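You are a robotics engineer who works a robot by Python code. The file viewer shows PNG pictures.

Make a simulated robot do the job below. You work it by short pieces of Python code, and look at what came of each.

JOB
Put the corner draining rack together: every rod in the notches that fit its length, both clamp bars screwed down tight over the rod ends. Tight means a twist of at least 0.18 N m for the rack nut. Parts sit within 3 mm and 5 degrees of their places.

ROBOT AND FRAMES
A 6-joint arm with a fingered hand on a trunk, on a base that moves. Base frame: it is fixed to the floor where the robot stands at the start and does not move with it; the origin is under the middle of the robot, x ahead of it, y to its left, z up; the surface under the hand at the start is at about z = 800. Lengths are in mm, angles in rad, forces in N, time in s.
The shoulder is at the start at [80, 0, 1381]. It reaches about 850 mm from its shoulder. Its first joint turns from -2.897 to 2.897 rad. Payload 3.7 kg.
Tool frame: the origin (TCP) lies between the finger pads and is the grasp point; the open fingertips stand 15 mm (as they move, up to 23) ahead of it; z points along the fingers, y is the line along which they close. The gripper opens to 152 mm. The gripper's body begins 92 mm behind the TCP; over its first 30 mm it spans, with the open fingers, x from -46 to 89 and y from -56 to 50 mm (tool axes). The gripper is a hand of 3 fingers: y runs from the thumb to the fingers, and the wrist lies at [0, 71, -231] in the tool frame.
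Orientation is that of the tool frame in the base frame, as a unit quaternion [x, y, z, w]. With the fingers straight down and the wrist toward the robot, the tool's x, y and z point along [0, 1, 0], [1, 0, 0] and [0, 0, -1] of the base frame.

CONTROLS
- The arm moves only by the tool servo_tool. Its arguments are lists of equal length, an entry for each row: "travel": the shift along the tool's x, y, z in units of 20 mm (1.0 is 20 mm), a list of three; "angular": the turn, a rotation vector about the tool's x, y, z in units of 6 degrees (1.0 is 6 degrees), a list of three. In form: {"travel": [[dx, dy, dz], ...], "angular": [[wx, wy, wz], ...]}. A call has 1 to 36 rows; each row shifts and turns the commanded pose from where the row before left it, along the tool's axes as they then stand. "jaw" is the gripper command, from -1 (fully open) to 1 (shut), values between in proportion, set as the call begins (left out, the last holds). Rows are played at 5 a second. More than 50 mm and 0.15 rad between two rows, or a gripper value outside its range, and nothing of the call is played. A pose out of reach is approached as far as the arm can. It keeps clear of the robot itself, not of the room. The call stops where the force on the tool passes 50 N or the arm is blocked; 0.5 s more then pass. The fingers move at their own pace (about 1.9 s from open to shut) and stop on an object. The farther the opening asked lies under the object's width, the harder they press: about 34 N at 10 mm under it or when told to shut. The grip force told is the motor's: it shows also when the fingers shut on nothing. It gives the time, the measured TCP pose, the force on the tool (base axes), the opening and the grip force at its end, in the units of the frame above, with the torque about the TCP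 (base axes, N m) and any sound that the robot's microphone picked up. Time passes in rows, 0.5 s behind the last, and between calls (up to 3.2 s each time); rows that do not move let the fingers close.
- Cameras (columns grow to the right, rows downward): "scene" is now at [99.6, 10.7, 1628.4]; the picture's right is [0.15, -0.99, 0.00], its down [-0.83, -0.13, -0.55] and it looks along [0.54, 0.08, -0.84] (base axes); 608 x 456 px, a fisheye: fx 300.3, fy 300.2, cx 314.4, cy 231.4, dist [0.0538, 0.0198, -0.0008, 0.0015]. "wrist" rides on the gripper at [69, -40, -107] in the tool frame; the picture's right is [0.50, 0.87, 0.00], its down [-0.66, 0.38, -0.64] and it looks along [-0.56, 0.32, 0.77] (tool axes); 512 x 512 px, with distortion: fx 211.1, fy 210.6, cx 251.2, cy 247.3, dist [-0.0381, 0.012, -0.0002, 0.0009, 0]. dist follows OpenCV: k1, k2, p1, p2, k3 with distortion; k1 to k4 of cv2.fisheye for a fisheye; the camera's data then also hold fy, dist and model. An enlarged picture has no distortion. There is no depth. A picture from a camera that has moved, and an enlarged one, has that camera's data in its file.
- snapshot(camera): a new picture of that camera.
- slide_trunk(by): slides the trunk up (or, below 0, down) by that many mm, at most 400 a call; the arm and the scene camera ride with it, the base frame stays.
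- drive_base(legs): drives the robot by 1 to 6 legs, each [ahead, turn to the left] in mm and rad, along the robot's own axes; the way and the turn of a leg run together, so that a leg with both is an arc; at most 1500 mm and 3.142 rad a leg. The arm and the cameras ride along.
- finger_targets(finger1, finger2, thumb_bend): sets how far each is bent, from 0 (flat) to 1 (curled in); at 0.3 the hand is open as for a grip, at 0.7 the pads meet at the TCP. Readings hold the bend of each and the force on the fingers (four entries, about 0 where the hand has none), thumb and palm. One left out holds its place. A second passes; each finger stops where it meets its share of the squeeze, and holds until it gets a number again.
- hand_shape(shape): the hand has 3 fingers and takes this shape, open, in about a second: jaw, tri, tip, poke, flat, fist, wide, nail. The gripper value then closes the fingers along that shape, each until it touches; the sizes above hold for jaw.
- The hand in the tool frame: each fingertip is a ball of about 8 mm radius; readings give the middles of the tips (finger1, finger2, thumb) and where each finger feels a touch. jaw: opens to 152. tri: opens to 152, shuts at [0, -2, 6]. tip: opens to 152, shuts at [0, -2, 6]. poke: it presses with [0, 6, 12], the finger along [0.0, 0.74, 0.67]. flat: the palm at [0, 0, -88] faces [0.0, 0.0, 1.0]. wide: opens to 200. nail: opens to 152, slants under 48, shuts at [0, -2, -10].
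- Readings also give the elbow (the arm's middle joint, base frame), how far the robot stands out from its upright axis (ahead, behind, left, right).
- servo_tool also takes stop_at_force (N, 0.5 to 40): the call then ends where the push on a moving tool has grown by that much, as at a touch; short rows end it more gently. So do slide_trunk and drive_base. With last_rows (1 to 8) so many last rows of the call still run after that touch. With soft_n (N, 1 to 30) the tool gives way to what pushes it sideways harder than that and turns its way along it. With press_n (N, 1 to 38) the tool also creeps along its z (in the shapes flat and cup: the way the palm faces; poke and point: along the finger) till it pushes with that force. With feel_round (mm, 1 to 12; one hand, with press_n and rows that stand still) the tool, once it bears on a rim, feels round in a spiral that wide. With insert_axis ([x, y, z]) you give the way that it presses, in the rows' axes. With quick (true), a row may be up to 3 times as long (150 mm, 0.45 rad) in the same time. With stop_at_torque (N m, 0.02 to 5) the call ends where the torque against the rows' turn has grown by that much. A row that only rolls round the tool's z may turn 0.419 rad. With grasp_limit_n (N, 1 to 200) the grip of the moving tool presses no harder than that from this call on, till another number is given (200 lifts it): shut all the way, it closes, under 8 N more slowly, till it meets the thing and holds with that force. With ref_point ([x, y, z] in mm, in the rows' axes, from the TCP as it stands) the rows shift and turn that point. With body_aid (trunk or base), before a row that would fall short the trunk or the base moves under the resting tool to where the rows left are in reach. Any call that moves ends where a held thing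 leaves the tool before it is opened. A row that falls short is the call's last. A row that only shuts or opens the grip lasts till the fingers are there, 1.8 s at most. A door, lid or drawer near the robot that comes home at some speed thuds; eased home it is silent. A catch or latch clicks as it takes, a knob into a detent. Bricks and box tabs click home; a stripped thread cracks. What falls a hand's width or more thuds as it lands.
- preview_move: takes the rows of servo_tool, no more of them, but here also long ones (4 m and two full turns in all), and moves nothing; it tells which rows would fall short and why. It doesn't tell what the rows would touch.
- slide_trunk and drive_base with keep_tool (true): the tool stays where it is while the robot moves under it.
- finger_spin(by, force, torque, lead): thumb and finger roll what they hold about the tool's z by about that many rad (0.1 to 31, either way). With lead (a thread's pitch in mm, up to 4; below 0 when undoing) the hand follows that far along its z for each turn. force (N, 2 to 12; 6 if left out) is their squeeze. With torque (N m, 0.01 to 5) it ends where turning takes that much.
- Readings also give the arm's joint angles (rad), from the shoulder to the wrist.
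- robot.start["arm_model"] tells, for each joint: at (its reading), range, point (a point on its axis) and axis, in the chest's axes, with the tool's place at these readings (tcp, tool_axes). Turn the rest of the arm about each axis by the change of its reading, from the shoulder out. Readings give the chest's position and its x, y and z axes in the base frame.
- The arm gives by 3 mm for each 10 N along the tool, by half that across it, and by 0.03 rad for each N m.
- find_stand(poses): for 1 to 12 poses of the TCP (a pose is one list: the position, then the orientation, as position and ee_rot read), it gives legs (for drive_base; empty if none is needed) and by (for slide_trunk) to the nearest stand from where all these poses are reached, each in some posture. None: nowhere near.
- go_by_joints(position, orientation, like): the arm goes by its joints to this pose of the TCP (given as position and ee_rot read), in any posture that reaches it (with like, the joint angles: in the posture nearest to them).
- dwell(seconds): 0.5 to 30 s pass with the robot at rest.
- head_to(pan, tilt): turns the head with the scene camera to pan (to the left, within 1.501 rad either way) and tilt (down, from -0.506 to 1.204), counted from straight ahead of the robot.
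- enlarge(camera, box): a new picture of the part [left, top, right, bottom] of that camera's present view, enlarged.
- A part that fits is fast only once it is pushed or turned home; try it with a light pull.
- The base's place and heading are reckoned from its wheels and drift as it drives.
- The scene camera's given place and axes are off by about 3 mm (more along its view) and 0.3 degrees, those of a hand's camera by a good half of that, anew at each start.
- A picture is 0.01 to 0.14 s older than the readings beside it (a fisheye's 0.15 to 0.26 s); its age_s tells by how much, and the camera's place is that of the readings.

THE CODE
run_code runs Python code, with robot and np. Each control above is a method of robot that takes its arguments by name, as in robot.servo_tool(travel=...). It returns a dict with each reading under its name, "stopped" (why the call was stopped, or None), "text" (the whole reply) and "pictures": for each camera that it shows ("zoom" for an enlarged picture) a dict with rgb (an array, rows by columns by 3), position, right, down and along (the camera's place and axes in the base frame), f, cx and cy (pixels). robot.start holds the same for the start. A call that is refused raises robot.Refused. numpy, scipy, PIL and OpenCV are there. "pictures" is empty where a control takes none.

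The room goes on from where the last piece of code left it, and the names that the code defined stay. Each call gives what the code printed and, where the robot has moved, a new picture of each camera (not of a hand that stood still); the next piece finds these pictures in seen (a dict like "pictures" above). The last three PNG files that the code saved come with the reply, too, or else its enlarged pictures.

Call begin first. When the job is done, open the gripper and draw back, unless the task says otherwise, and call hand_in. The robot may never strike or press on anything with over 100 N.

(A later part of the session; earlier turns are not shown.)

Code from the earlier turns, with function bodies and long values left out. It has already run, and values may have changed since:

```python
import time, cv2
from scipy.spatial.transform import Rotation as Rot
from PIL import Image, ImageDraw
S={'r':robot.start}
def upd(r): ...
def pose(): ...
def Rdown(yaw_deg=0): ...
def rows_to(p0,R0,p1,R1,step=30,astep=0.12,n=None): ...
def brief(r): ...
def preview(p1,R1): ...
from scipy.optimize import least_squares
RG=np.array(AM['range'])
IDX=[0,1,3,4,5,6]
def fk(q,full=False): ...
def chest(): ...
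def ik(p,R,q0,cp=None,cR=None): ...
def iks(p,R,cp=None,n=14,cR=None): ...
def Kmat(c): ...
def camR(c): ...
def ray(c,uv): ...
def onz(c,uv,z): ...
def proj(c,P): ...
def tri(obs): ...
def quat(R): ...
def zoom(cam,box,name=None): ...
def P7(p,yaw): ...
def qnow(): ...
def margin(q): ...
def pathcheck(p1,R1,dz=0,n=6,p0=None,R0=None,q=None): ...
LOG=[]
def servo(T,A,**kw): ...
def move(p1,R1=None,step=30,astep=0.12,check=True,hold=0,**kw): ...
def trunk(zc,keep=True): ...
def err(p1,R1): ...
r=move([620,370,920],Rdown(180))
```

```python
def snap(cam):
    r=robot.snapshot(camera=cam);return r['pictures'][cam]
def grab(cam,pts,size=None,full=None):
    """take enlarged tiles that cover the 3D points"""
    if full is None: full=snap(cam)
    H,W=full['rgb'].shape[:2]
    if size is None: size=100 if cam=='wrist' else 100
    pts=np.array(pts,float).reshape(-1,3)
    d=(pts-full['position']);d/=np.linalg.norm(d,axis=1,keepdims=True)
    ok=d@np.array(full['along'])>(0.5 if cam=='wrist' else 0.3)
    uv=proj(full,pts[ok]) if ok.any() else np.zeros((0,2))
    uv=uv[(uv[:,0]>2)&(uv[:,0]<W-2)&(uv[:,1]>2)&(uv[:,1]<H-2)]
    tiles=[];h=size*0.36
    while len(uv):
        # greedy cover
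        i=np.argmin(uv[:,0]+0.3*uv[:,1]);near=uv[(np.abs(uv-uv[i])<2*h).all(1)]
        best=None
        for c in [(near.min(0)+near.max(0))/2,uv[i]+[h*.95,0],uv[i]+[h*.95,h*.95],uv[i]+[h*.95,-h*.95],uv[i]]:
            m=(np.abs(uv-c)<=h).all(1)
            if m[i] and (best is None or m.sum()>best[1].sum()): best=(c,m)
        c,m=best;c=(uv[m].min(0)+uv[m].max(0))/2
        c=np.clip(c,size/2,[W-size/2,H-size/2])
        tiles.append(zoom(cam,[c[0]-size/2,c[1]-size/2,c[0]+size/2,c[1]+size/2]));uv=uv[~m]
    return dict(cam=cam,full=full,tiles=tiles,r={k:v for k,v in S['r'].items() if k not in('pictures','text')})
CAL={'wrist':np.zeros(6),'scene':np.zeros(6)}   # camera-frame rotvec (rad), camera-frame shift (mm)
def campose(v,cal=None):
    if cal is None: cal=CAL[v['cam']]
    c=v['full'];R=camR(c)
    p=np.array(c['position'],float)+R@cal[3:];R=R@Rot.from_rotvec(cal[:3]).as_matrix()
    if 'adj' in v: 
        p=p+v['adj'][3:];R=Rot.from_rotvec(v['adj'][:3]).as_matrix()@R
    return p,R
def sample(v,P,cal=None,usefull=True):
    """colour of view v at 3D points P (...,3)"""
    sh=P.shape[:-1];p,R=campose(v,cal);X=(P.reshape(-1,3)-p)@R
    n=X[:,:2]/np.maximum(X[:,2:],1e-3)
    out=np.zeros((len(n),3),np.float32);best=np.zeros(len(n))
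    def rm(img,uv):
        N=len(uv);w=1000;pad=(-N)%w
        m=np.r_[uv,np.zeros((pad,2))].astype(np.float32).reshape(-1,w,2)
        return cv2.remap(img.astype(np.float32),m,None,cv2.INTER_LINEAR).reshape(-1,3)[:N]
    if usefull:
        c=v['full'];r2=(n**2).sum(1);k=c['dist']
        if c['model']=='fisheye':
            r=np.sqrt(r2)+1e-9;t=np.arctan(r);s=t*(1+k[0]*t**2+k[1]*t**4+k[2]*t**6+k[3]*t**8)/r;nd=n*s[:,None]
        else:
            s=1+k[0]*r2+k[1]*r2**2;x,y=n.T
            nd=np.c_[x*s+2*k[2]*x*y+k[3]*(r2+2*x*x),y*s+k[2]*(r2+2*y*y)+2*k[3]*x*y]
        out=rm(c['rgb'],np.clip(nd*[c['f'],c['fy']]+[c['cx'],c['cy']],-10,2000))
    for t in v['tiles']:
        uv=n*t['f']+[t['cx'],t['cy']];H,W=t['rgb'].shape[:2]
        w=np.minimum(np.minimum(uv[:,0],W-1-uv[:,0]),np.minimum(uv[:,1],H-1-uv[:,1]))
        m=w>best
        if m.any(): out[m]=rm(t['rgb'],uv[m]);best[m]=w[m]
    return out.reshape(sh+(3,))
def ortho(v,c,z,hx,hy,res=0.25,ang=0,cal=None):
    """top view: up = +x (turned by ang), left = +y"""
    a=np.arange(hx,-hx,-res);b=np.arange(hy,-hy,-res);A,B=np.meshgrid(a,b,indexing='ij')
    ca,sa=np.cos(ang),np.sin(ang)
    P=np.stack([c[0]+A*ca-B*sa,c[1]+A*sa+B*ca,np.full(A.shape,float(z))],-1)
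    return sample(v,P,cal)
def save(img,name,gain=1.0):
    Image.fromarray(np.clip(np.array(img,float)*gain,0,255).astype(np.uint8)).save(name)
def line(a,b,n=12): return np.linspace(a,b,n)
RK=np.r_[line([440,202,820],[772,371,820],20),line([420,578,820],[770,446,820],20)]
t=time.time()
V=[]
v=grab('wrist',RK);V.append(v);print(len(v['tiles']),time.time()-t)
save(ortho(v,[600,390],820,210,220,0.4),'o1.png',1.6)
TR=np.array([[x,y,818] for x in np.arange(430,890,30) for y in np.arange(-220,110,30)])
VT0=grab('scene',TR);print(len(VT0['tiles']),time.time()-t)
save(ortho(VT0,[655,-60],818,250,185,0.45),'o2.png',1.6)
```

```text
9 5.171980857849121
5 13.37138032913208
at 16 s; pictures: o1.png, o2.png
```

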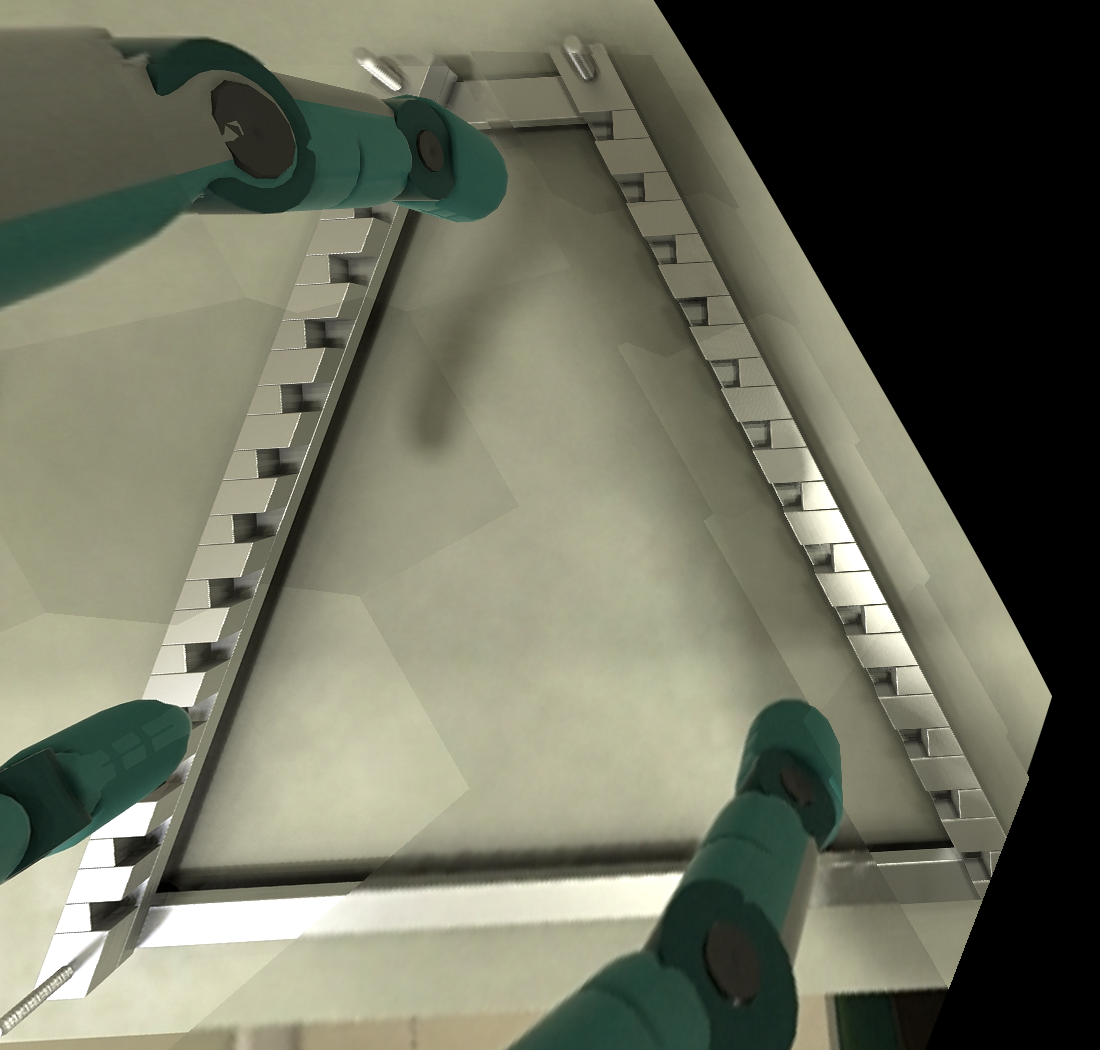

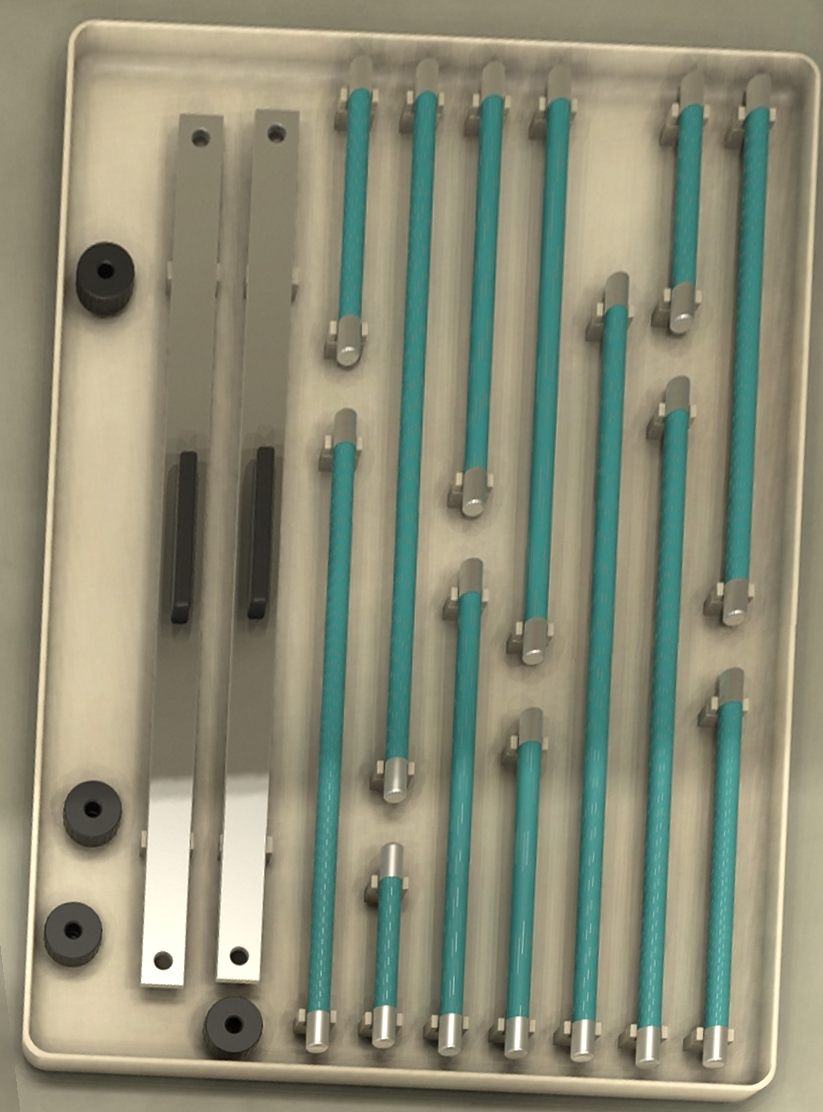

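```python
for P,yaw in (([540,420,930],180),([520,330,960],150),([600,300,950],110),([620,400,950],135),([690,400,900],180),([640,430,930],195)):
    e,mm,q=pathcheck(P,Rdown(yaw))
    if e>0.012: print('skip',P,yaw,e,mm,q);continue
    r=move(P,Rdown(yaw),hold=3);print(brief(r),err(P,Rdown(yaw)))
    v=grab('wrist',RK);V.append(v)
ims=[ortho(v,[600,390],820,210,220,0.8) for v in V[1:]]
while len(ims)<6: ims.append(ims[0]*0)
save(np.vstack([np.hstack(ims[:3]),np.hstack(ims[3:6])]),'o1.png',1.5)
```

```text
t=17.9 pos=[542.0, 417.8, 930.7] q=[-0.707, 0.708, 0.004, 0.0] F=[-0.3, -0.4, -0.9] T=[-0.01, 0.01, 0.0] gap=152.1 ff=0.1 stop=None (array([ 2. , -2.2,  0.7]), array([ 0.32,  0.32, -0.08]))
skip [520, 330, 960] 150 0.06847603421778206 [2.1  1.6  0.59 2.1  0.   0.45] [-0.7   0.5   0.    1.97 -0.76 -2.01 -2.43]
skip [600, 300, 950] 110 0.19552562862102904 [2.12 1.47 0.85 2.   0.   0.53] [-0.55  0.69  0.    1.48 -0.86 -2.01 -1.91]
t=20.0 pos=[617.9, 401.8, 950.2] q=[-0.384, 0.923, -0.002, 0.0] F=[0.0, -0.3, 0.4] T=[-0.02, 0.01, 0.01] gap=152.1 ff=0.1 stop=None (array([-2.1,  1.8,  0.2]), array([-0.21, -0.09,  0.18]))
t=22.1 pos=[691.7, 398.1, 901.2] q=[0.707, -0.707, 0.002, -0.002] F=[0.2, 0.2, 0.0] T=[0.02, 0.01, -0.03] gap=152.1 ff=0.0 stop=None (array([ 1.7, -1.9,  1.2]), array([-0.  , -0.32,  0.  ]))
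t=23.4 pos=[639.1, 431.6, 930.7] q=[0.794, -0.607, -0.001, 0.001] F=[0.3, -0.6, 0.4] T=[0.03, 0.0, 0.03] gap=152.1 ff=0.1 stop=None (array([-0.9,  1.6,  0.7]), array([-0.02,  0.16,  0.21]))
at 23 s; pictures: scene, wrist, o1.png
```

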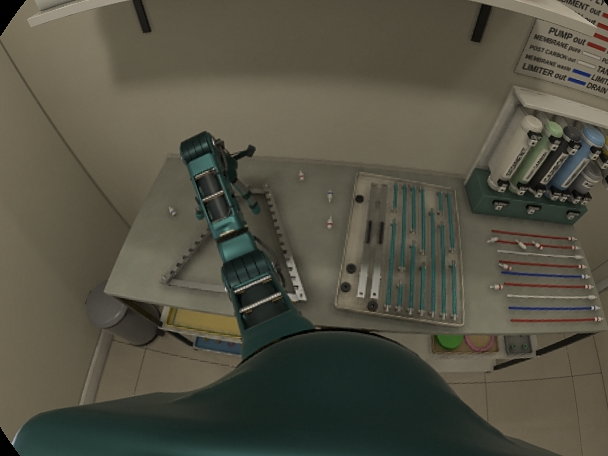

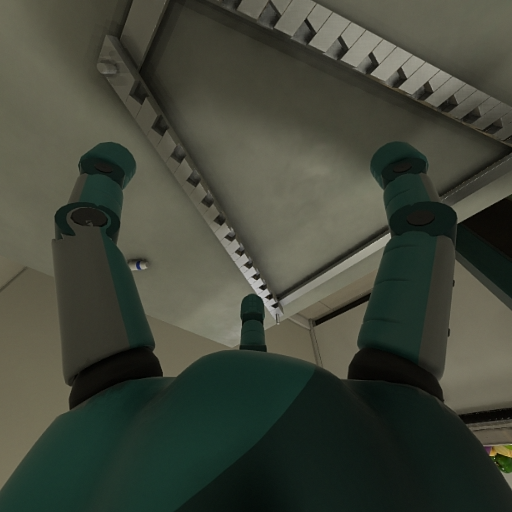

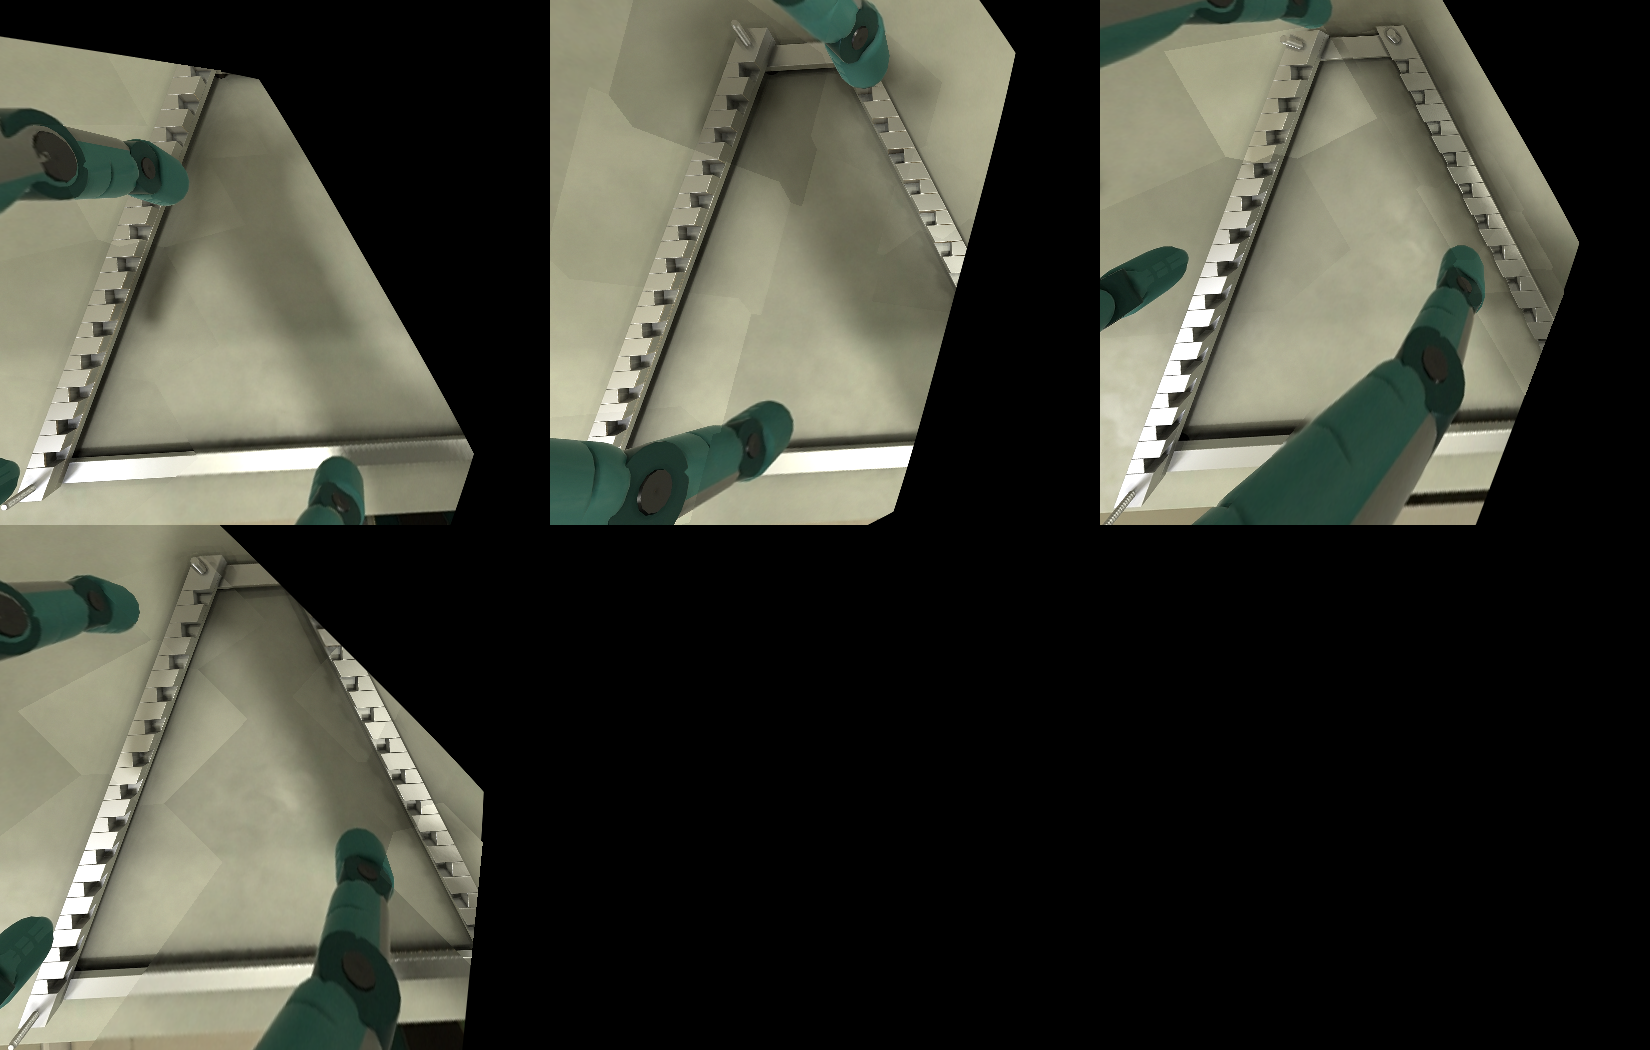

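```python
from scipy.ndimage import gaussian_filter1d
# rack params: x0,y0 (centre of notch 0), theta, z, pitch, w0, dw, g, outer, inner
RP=np.array([756.9,411.8,np.radians(3.35),820,25.3,47,11.1,11.5,10,-10])
def r2w(rp,u,w,dz=0):
    u=np.asarray(u,float);w=np.asarray(w,float);c,s=np.cos(rp[2]),np.sin(rp[2])
    return np.stack([rp[0]+u*c-w*s,rp[1]+u*s+w*c,rp[3]+dz+0*u+0*w],-1)
def rack_segs(rp):
    x0,y0,th,z,pt,w0,dw,g,wo,wi=rp;k=dw/pt;out=[];kinds=[]
    for sg in (1,-1):
        for i in range(13):
            u=-i*pt;w=w0+i*dw
            out.append([(u-g*.3,sg*w),(u+g*.3,sg*w)]);kinds.append(('end',sg,i))
            for e in (1,-1):
                ue=u+e*g/2;wc=w0-ue*k
                out.append([(ue,sg*(wc+wi+2)),(ue,sg*(wc+wo-2))]);kinds.append(('side',sg,i))
            out.append([(u+9,sg*(w0+wo-(u+9)*k)),(u-9,sg*(w0+wo-(u-9)*k))]);kinds.append(('outer',sg,i))
            if i<12:
                a=u-g/2-2;b=u-pt+g/2+2
                out.append([(a,sg*(w0+wi-a*k)),(b,sg*(w0+wi-b*k))]);kinds.append(('inner',sg,i))
    o=np.array(out);return r2w(rp,o[...,0],o[...,1]),kinds
def isteal(c): return (c[...,1]>1.35*c[...,0]+2)
def find_edges(v,segs,rng=2.5,sig=0.25,cal=None,na=9,minq=2.0,masks=True):
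    d=segs[:,1]-segs[:,0];n=np.c_[-d[:,1],d[:,0],0*d[:,0]];n/=np.linalg.norm(n,axis=1,keepdims=True)
    s=np.arange(-rng-1,rng+1.001,0.1);a=np.linspace(0,1,na)
    P=segs[:,0][:,None,None]+d[:,None,None]*a[None,:,None,None]+n[:,None,None]*s[None,None,:,None]
    C=sample(v,P,cal,usefull=False);G=np.log(C.mean(-1)+8).mean(1)
    gr=gaussian_filter1d(np.abs(gaussian_filter1d(G,1.0,axis=1,order=1)),sig/0.1,axis=1)[:,10:-10];s=s[10:-10]
    j=gr.argmax(1);q=gr.max(1)/(np.median(gr,1)+2e-3)
    ok=(j>0)&(j<len(s)-1)&(q>minq)&(C.sum(-1).min((1,2))>0)
    if masks: ok&=(isteal(C).mean((1,2))<0.02)
    pts=segs.mean(1)+n*s[j][:,None]
    p,R=campose(v,cal);X=(pts-p)@R
    return np.where(ok)[0],X[ok]/X[ok,2:],s[j][ok]
def edge_res(v,segs,idx,rays,cal=None):
    p,R=campose(v,cal);D=rays@R.T;sg=segs[idx]
    N=np.cross(sg[:,0]-p,sg[:,1]-p);N/=np.linalg.norm(N,axis=1,keepdims=True)
    D=D/np.linalg.norm(D,axis=1,keepdims=True)
    return (N*D).sum(1)*np.linalg.norm(sg.mean(1)-p,axis=1)
def draw(v,c,z,hx,hy,res,segs=None,ang=0,gain=1.6,cal=None,pts=None):
    im=np.clip(ortho(v,c,z,hx,hy,res,ang,cal)*gain,0,255).astype(np.uint8).copy()
    ca,sa=np.cos(ang),np.sin(ang);p,R=campose(v,cal)
    def px(P):
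        P=np.array(P,float);P=p+(P-p)*(z-p[2])/(P[2]-p[2])
        d=P[:2]-np.array(c[:2]);A=d[0]*ca+d[1]*sa;B=-d[0]*sa+d[1]*ca
        return (int(round((hy-B)/res*16)),int(round((hx-A)/res*16)))
    if segs is not None:
        for a,b in segs: cv2.line(im,px(a),px(b),(255,0,0),1,cv2.LINE_AA,4)
    if pts is not None:
        for a in pts: cv2.circle(im,px(a),32,(255,255,0),1,cv2.LINE_AA,4)
    return im
segs,kinds=rack_segs(RP)
save(np.hstack([draw(V[i],[700,410],820,90,85,0.2,segs,RP[2]) for i in (0,3)]),'o1.png')
save(np.hstack([draw(V[i],[700,410],820,90,85,0.2,segs,RP[2]) for i in (2,4)]),'o2.png')
```

```text
at 23 s; pictures: o1.png, o2.png
```

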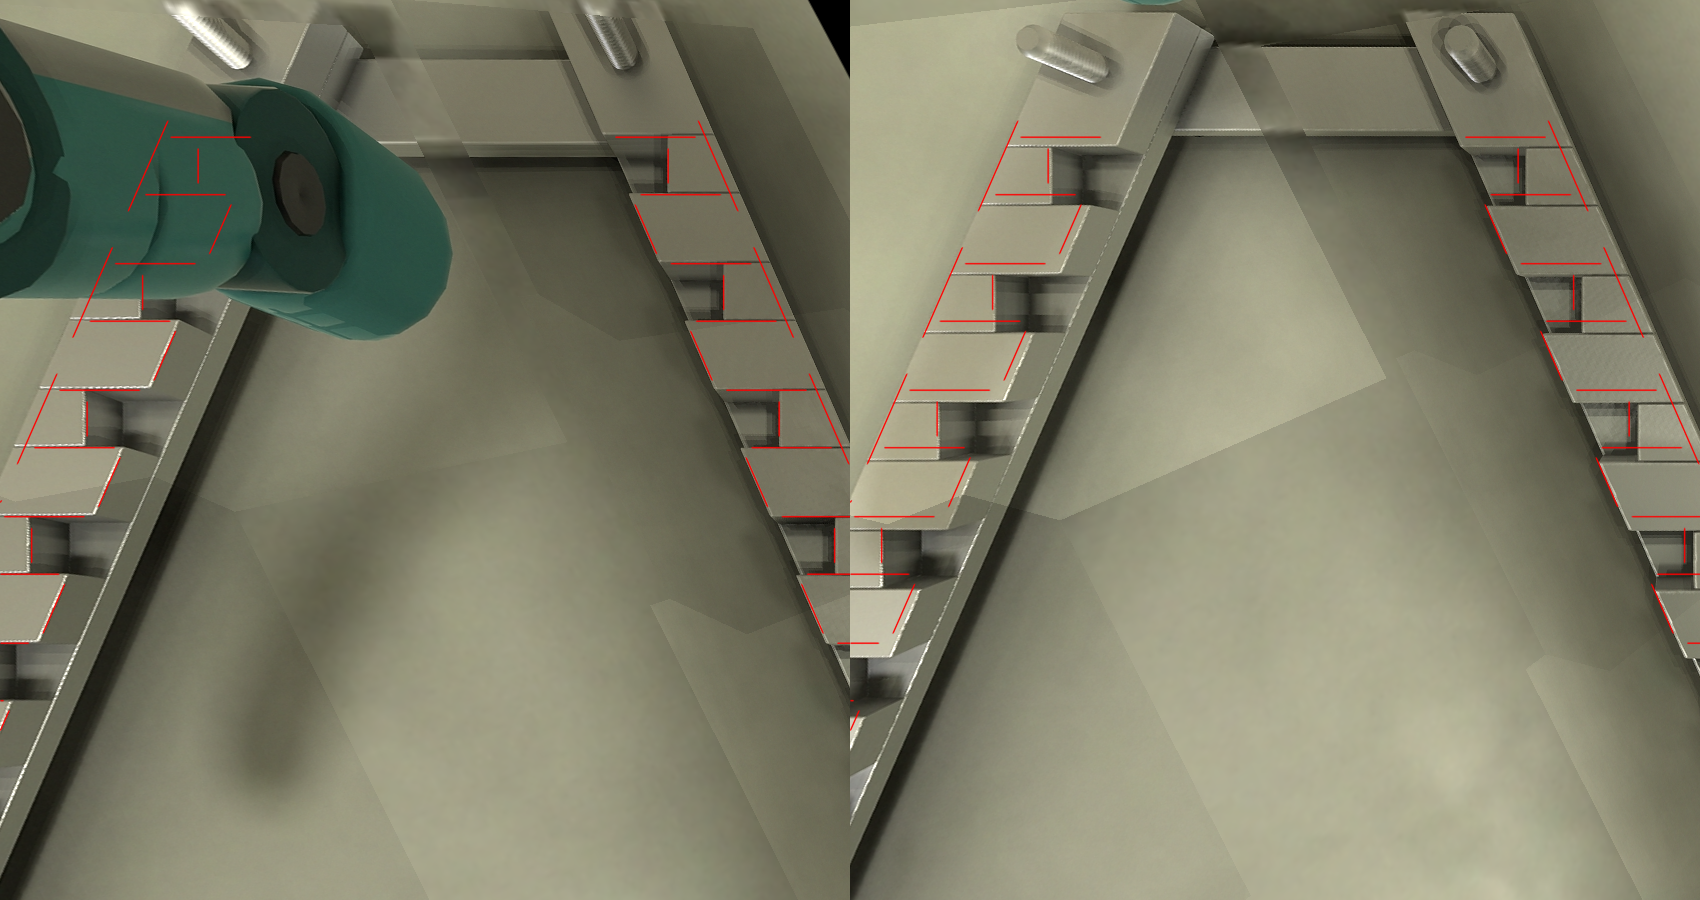

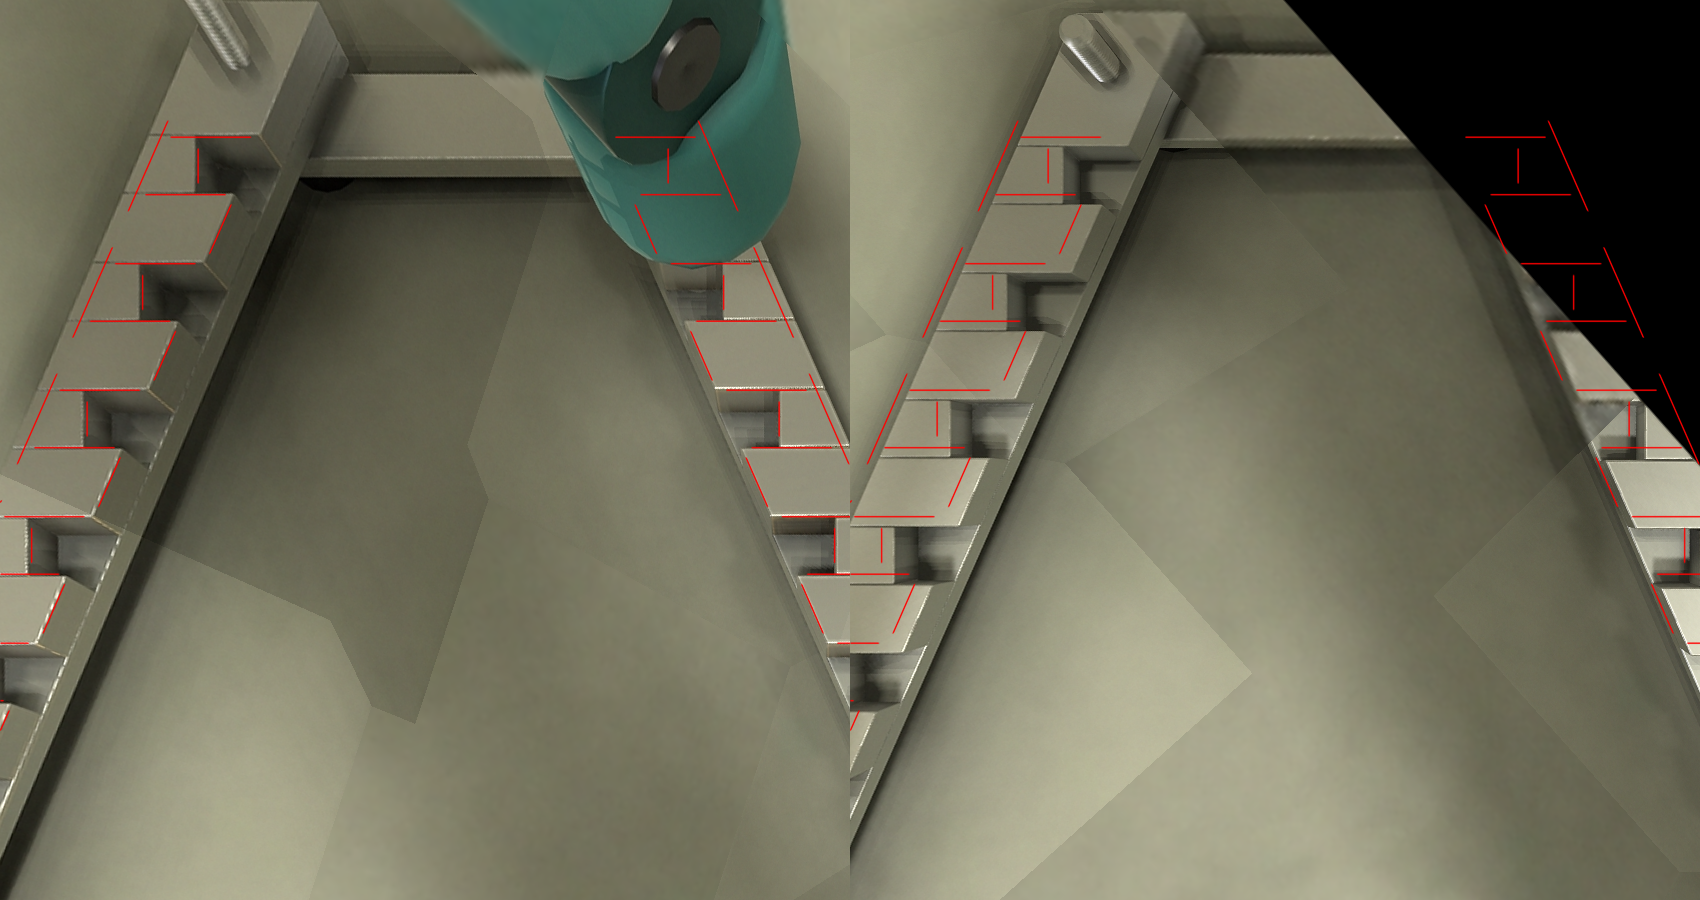

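```python
RP[8]=12;RP[9]=-10.5
def align_view(v,segs,rngs=(4.5,3,1.5,1.0),prior=(0.01,4),verbose=False):
    v.setdefault('adj',np.zeros(6))
    for rg in rngs:
        idx,rays,s=find_edges(v,segs,rg)
        def f(x):
            v['adj']=x;return np.r_[edge_res(v,segs,idx,rays)/0.2,x[:3]/prior[0],x[3:]/prior[1]]
        o=least_squares(f,v['adj'].copy(),loss='cauchy',f_scale=max(1,rg),x_scale=[.002]*3+[1]*3);v['adj']=o.x
    e=edge_res(v,segs,idx,rays);v['obs']=(idx,rays)
    if verbose: print(len(idx),'med',np.median(np.abs(e)).round(3),'inl',(np.abs(e)<.3).mean().round(2),np.degrees(v['adj'][:3]),v['adj'][3:])
    return e
segs,kinds=rack_segs(RP)
for v in V: align_view(v,segs,verbose=True)
def joint(Vs,RP,sr=0.0015,st=0.5,cams=('wrist',)):
    n=len(Vs);nc=len(cams)
    def unpack(x):
        rp=x[:10]
        for k,c in enumerate(cams): CAL[c]=x[10+6*k:16+6*k]
        for i,v in enumerate(Vs): v['adj']=x[10+6*nc+6*i:16+6*nc+6*i]
        return rp
    def f(x):
        rp=unpack(x);sg,_=rack_segs(rp);out=[]
        for v in Vs:
            e=edge_res(v,sg,*v['obs'])/(0.15 if v['cam']=='wrist' else 0.3)
            out+=[np.sign(e)*np.sqrt(2*np.log1p(e*e/2)),v['adj'][:3]/sr,v['adj'][3:]/st]
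        for c in cams:
            k=1 if c=='wrist' else 2
            out+=[CAL[c][:3]/(0.003*k),CAL[c][3:]/(2*k)]
        return np.concatenate(out)
    x0=np.r_[RP,np.concatenate([CAL[c] for c in cams]),np.concatenate([v['adj'] for v in Vs])]
    xs=np.r_[[1,1,.003,1,.1,1,.1,1,1,1],([.002]*3+[1]*3)*(n+nc)]
    o=least_squares(f,x0,x_scale=xs,max_nfev=25);rp=unpack(o.x).copy()
    cov=np.linalg.inv(o.jac.T@o.jac);sd=np.sqrt(np.diag(cov))
    print('rack',np.r_[rp[:2],np.degrees(rp[2]),rp[3:]],'\n sd',sd[:10])
    for k,c in enumerate(cams): print('cal',c,np.degrees(CAL[c][:3]),CAL[c][3:],'sd',np.degrees(sd[10+6*k:13+6*k]),sd[13+6*k:16+6*k])
    sg,_=rack_segs(rp)
    for v in Vs:
        e=edge_res(v,sg,*v['obs']);print(' ',v['cam'],len(e),np.median(np.abs(e)).round(3),np.degrees(v['adj'][:3]),v['adj'][3:])
    return rp
RP=joint(V,RP)
segs,kinds=rack_segs(RP)
for v in V: v['obs']=find_edges(v,segs,1.0)[:2]
RP=joint(V,RP)
segs,kinds=rack_segs(RP)
save(np.hstack([draw(V[i],[700,410],RP[3],90,85,0.2,segs,RP[2]) for i in (3,4)]),'o1.png')
```

```text
90 med 0.114 inl 0.92 [0.03 0.12 0.03] [ 0.53  0.06 -0.69]
46 med 0.072 inl 1.0 [ 1.69 -0.67  0.13] [-1.98 -5.13 -6.83]
68 med 0.128 inl 0.93 [ 0.27 -0.16 -0.09] [-0.17 -0.79 -2.44]
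87 med 0.115 inl 0.93 [ 0.   -0.08  0.03] [ 2.01  2.09 -1.94]
88 med 0.138 inl 0.91 [ 0.07 -0.05  0.17] [ 1.9   2.86 -0.76]
rack [755.19 409.51   3.19 824.72  24.9   46.1   10.95  11.6   11.55 -10.05] 
 sd [0.95 0.76 0.   2.24 0.11 0.21 0.05 0.06 0.06 0.05]
cal wrist [-0.02 -0.05  0.08] [-1.1   0.02 -0.03] sd [0.04 0.1  0.11] [0.73 1.43 1.6 ]
  wrist 90 0.048 [ 0.    0.15 -0.  ] [-0.61 -0.72  0.6 ]
  wrist 46 0.041 [-0.04 -0.06  0.02] [ 0.15 -0.3  -0.07]
  wrist 68 0.036 [ 0.02  0.   -0.13] [ 0.24 -0.05 -0.77]
  wrist 87 0.028 [-0.04 -0.07 -0.01] [-0.3   0.63 -0.17]
  wrist 88 0.039 [ 0.07 -0.02  0.1 ] [0.51 0.44 0.4 ]
rack [755.11 409.39   3.19 824.7   24.9   46.09  10.95  11.59  11.56 -10.05] 
 sd [0.95 0.76 0.   2.24 0.11 0.21 0.05 0.06 0.06 0.05]
cal wrist [-0.02 -0.04  0.09] [-1.01 -0.02 -0.07] sd [0.04 0.1  0.11] [0.73 1.43 1.6 ]
  wrist 91 0.017 [-0.    0.16 -0.  ] [-0.61 -0.69  0.63]
  wrist 47 0.014 [-0.03 -0.05  0.02] [ 0.18 -0.33 -0.05]
  wrist 66 0.01 [-0.   -0.01 -0.13] [ 0.23 -0.03 -0.7 ]
  wrist 90 0.014 [-0.03 -0.06 -0.01] [-0.27  0.6  -0.24]
  wrist 91 0.008 [ 0.07 -0.02  0.1 ] [0.48 0.46 0.37]
at 23 s; pictures: o1.png
```

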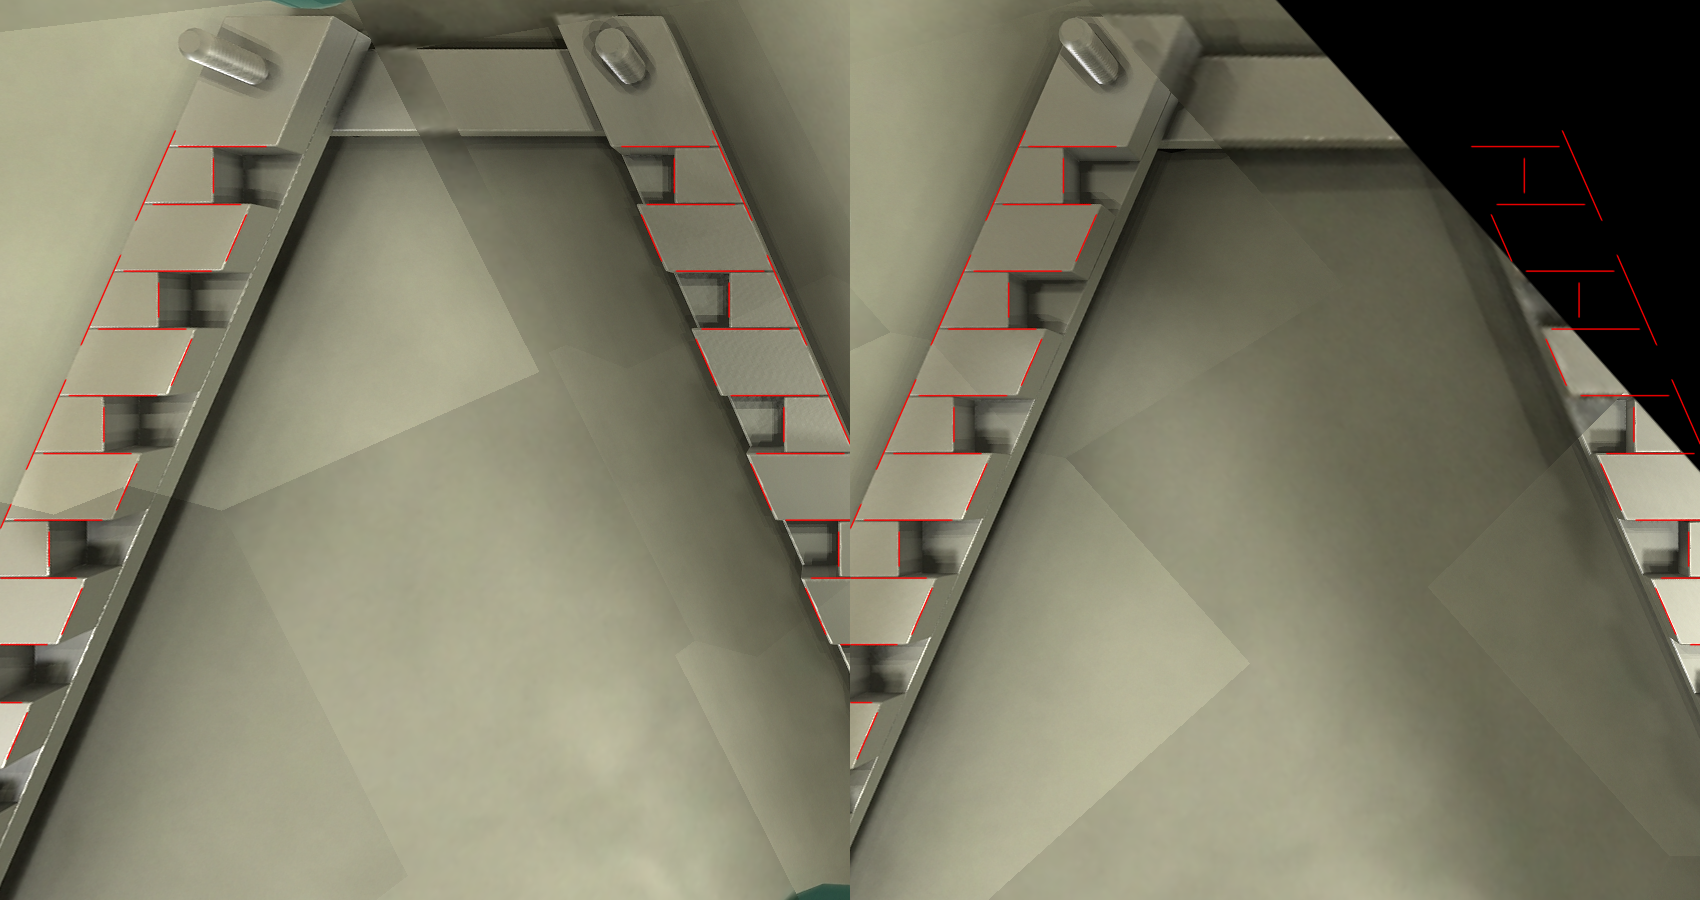

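```python
r=move([620,330,960],Rdown(180))
def jawv(g): return float(np.clip(1-g/76.,-1,1))
def grip(g,n=1,**kw):
    return servo([[0,0,0]]*n,[[0,0,0]]*n,jaw=jawv(g),**kw)
ims=[]
for sh in ('jaw','tip','nail'):
    r=upd(robot.hand_shape(shape=sh));row=[]
    for g in (30,20,10,0):
        r=grip(g,3);print(sh,g,r['finger_gap'],r['finger_force'],r['fingertips'],r['bend'],r['position'])
        if g in(20,10): row.append(zoom('wrist',[150,150,350,350])['rgb'])
    ims.append(np.vstack(row))
save(np.hstack(ims),'o1.png',1.5)
```

```text
jaw 30 29.1 0.0 [[20.3, 11.5, 6.1], [-20.5, 11.2, 5.4], [-0.6, -24.0, 6.0]] [0.63, 0.63, 0.62] [618.6, 330.7, 958.0]
jaw 20 19.5 0.1 [[14.4, 8.6, 5.5], [-15.6, 9.5, 6.7], [0.0, -17.4, 6.4]] [0.65, 0.65, 0.65] [618.6, 330.7, 958.0]
jaw 10 11.0 0.1 [[10.3, 5.4, 4.7], [-11.0, 6.2, 5.0], [-0.4, -12.9, 6.4]] [0.68, 0.68, 0.67] [618.6, 330.7, 958.0]
jaw 0 0.0 33.8 [[4.5, 2.5, 5.2], [-5.1, 2.8, 5.0], [0.2, -5.1, 5.7]] [0.71, 0.71, 0.7] [618.6, 330.7, 958.0]
tip 30 29.6 0.0 [[20.0, 10.5, 5.7], [-20.4, 11.5, 6.3], [-0.3, -22.5, 6.3]] [0.62, 0.62, 0.62] [618.6, 330.7, 958.0]
tip 20 19.6 0.0 [[14.5, 8.8, 6.1], [-15.9, 9.2, 6.1], [0.4, -19.1, 6.0]] [0.65, 0.65, 0.65] [618.6, 330.7, 958.0]
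tip 10 9.9 0.0 [[11.5, 7.4, 6.1], [-11.3, 7.4, 6.5], [0.0, -12.4, 6.4]] [0.68, 0.68, 0.68] [618.6, 330.7, 958.0]
tip 0 0.1 34.3 [[5.1, 2.6, 6.1], [-5.2, 3.4, 6.2], [0.8, -6.2, 5.8]] [0.71, 0.71, 0.7] [618.6, 330.7, 958.0]
nail 30 30.0 0.0 [[19.5, 11.3, -10.1], [-19.4, 11.0, -9.8], [-0.5, -23.0, -10.2]] [0.69, 0.69, 0.54] [618.6, 330.7, 958.0]
nail 20 19.6 0.0 [[15.7, 9.6, -10.0], [-16.0, 8.9, -9.9], [0.2, -17.5, -9.8]] [0.71, 0.71, 0.57] [618.6, 330.7, 958.0]
nail 10 10.3 0.0 [[10.3, 5.6, -10.4], [-11.1, 5.8, -11.1], [-0.3, -13.4, -10.0]] [0.73, 0.73, 0.6] [618.6, 330.7, 958.0]
nail 0 0.0 33.7 [[5.9, 3.7, -9.2], [-6.0, 2.9, -10.4], [0.2, -5.7, -9.9]] [0.76, 0.76, 0.89] [618.6, 330.7, 958.0]
at 48 s; pictures: scene, wrist, o1.png
```

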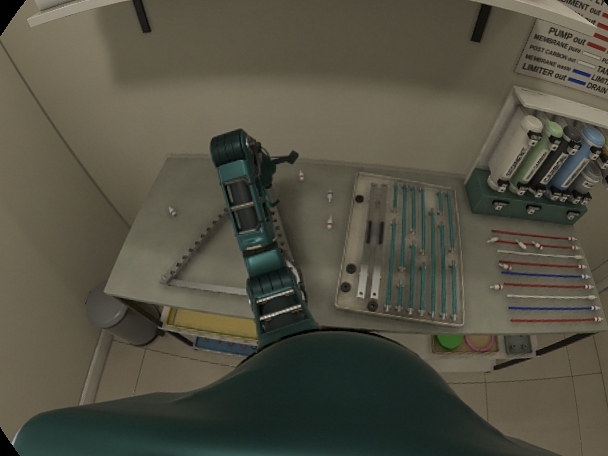

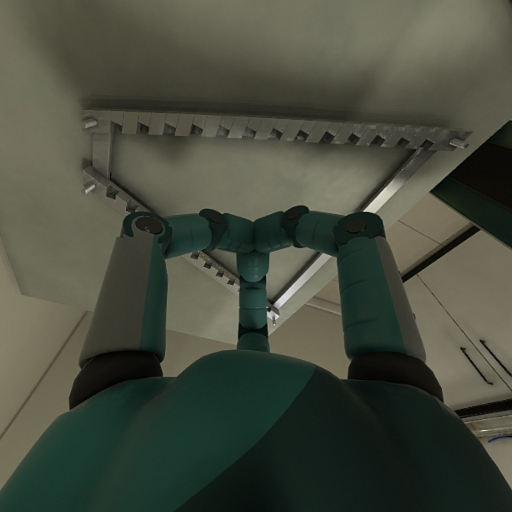

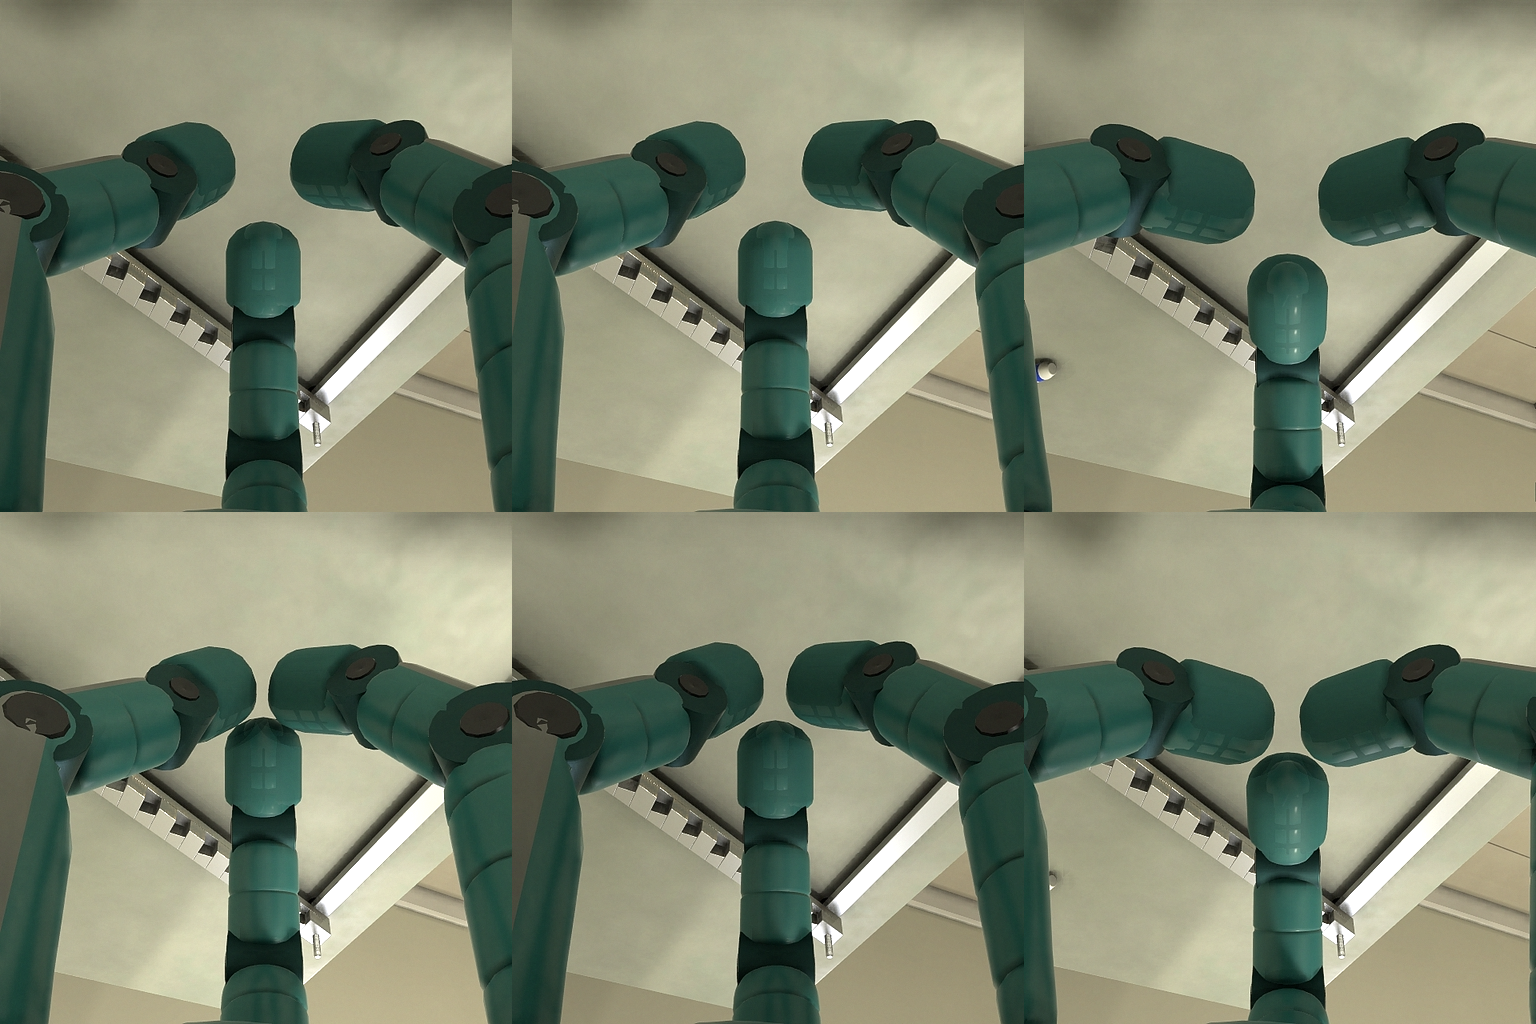

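```python
r=upd(robot.hand_shape(shape='jaw'));r=grip(24,3)
r=move([640,390,880],Rdown(183),hold=2)
RP[4]=25;RP[6]=11;RP[5]=46.28;RP[7]=11.62;RP[8]=11.6;RP[9]=-10.1;RP[3]=823.8
def toolcam():
    # nominal camera pose in the tool frame, averaged over views
    ps=[];Rs=[]
    for v in V:
        if v['cam']!='wrist':continue
        p=np.array(v['r']['position']);R=Rot.from_quat(v['r']['ee_rot']).as_matrix()
        ps.append(R.T@(v['full']['position']-p));Rs.append(R.T@camR(v['full']))
    return np.array(ps),Rot.from_matrix(np.array(Rs))
ps,Rs=toolcam();print(ps,np.degrees((Rs*Rs.mean().inv()).as_rotvec()))
TCp=ps.mean(0);TCR=Rs.mean().as_matrix()
def vtool(v):
    """tool pose implied by the (adjusted) camera pose"""
    p,R=campose(v);c=CAL['wrist']
    Rc=TCR@Rot.from_rotvec(c[:3]).as_matrix();pc=TCp+TCR@c[3:]
    Rt=R@Rc.T;return p-Rt@pc,Rt
def rackpts(rp,i0=0,i1=12):
    i=np.arange(i0,i1+.1,0.5);return np.r_[r2w(rp,-i*25,46+11*i),r2w(rp,-i*25,-46-11*i)]
def rel(R,R0): return np.degrees(Rot.from_matrix(R@R0.T).as_rotvec())
segs,kinds=rack_segs(RP)
def look(i0=0,i1=12,size=130,extra=None):
    pts=rackpts(RP,i0,i1)
    if extra is not None: pts=np.r_[pts,extra]
    v=grab('wrist',pts,size=size);segs,_=rack_segs(RP);e=align_view(v,segs,rngs=(3,1.5,.8));v['q']=(len(e),float(np.median(np.abs(e)).round(3)));return v
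R183=Rdown(183)
for d,w in [([0,0,0],0),([0,0,0],0),([1,0,0],0),([1,0,0],0),([1,0,0],0),([-1,0,0],0),([-1,0,0],0),([-1,0,0],0),([0,1,0],0),([0,-1,0],0),([0,0,1],0),([0,0,-1],0),([0,0,0],.3),([0,0,0],-.3)]:
    r=servo([list(np.array(d)/20),[0,0,0],[0,0,0]],[[0,0,w/6],[0,0,0],[0,0,0]])
    v=look(1,8);p,R=vtool(v);pr,Rr=pose()
    print(d,w,'rep',pr,rel(Rr,R183),'vis',p,rel(R,R183),v['q'],len(v['tiles']))
```

```text
[[  67.8   -40.3  -105.91]
 [  67.35  -39.3  -106.01]
 [  68.66  -38.15 -106.75]
 [  67.8   -39.3  -106.18]
 [  69.89  -38.52 -105.13]] [[ 0.05  0.02  0.03]
 [ 0.03  0.04 -0.02]
 [-0.   -0.08 -0.04]
 [-0.09 -0.09 -0.09]
 [ 0.02  0.11  0.11]]
[0, 0, 0] 0 rep [642.4 387.6 882. ] [-0.25  0.07  0.08] vis [641.54 387.25 880.6 ] [-0.2   0.08  0.02] (23, 0.036) 5
[0, 0, 0] 0 rep [642.4 387.7 881.9] [-0.25  0.07  0.08] vis [641.82 387.23 880.58] [-0.08  0.24  0.01] (23, 0.026) 5
[1, 0, 0] 0 rep [642.4 387.6 882. ] [-0.25  0.07  0.08] vis [641.9  387.3  880.61] [-0.12  0.22  0.01] (23, 0.024) 5
[1, 0, 0] 0 rep [642.3 387.  881.2] [-0.25  0.07  0.08] vis [641.88 386.36 880.45] [-0.15  0.13  0.03] (22, 0.034) 5
[1, 0, 0] 0 rep [641.1 386.3 881. ] [-0.25  0.07  0.08] vis [642.21 385.31 880.26] [0.01 0.23 0.03] (21, 0.033) 5
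[-1, 0, 0] 0 rep [641.1 387.8 880.5] [-0.25  0.07  0.08] vis [641.89 386.52 879.99] [-0.2   0.18  0.02] (20, 0.036) 5
[-1, 0, 0] 0 rep [642.1 388.6 881.5] [-0.25  0.07  0.08] vis [641.6  387.69 881.26] [-0.09 -0.06  0.  ] (23, 0.045) 5
[-1, 0, 0] 0 rep [642.1 388.7 881.6] [-0.41  0.07  0.08] vis [641.59 388.63 880.01] [-0.09  0.18  0.01] (23, 0.043) 5
[0, 1, 0] 0 rep [640.1 388.8 879.4] [-0.25  0.07  0.08] vis [640.45 388.68 880.37] [-0.1  -0.13  0.  ] (24, 0.054) 5
[0, -1, 0] 0 rep [642.  389.4 879.7] [-0.25  0.24  0.08] vis [641.78 388.88 879.69] [-0.12  0.27  0.02] (22, 0.027) 5
[0, 0, 1] 0 rep [642.  389.4 879.9] [-0.25  0.07  0.08] vis [641.77 388.88 879.9 ] [-0.08  0.22  0.02] (23, 0.032) 5
[0, 0, -1] 0 rep [642.  389.4 879.9] [-0.25  0.07  0.08] vis [641.47 388.84 879.88] [-0.09 -0.05  0.01] (25, 0.034) 5
[0, 0, 0] 0.3 rep [642.  389.4 879.9] [-0.25  0.07  0.08] vis [641.76 388.88 879.84] [-0.09  0.22  0.02] (24, 0.033) 5
[0, 0, 0] -0.3 rep [640.3 387.6 880.8] [-0.25  0.07  0.08] vis [640.9  387.95 880.16] [-0.11 -0.04 -0.01] (25, 0.045) 5
at 63 s; pictures: scene, wrist, 202_zoom.png, 203_zoom.png, 204_zoom.png
```

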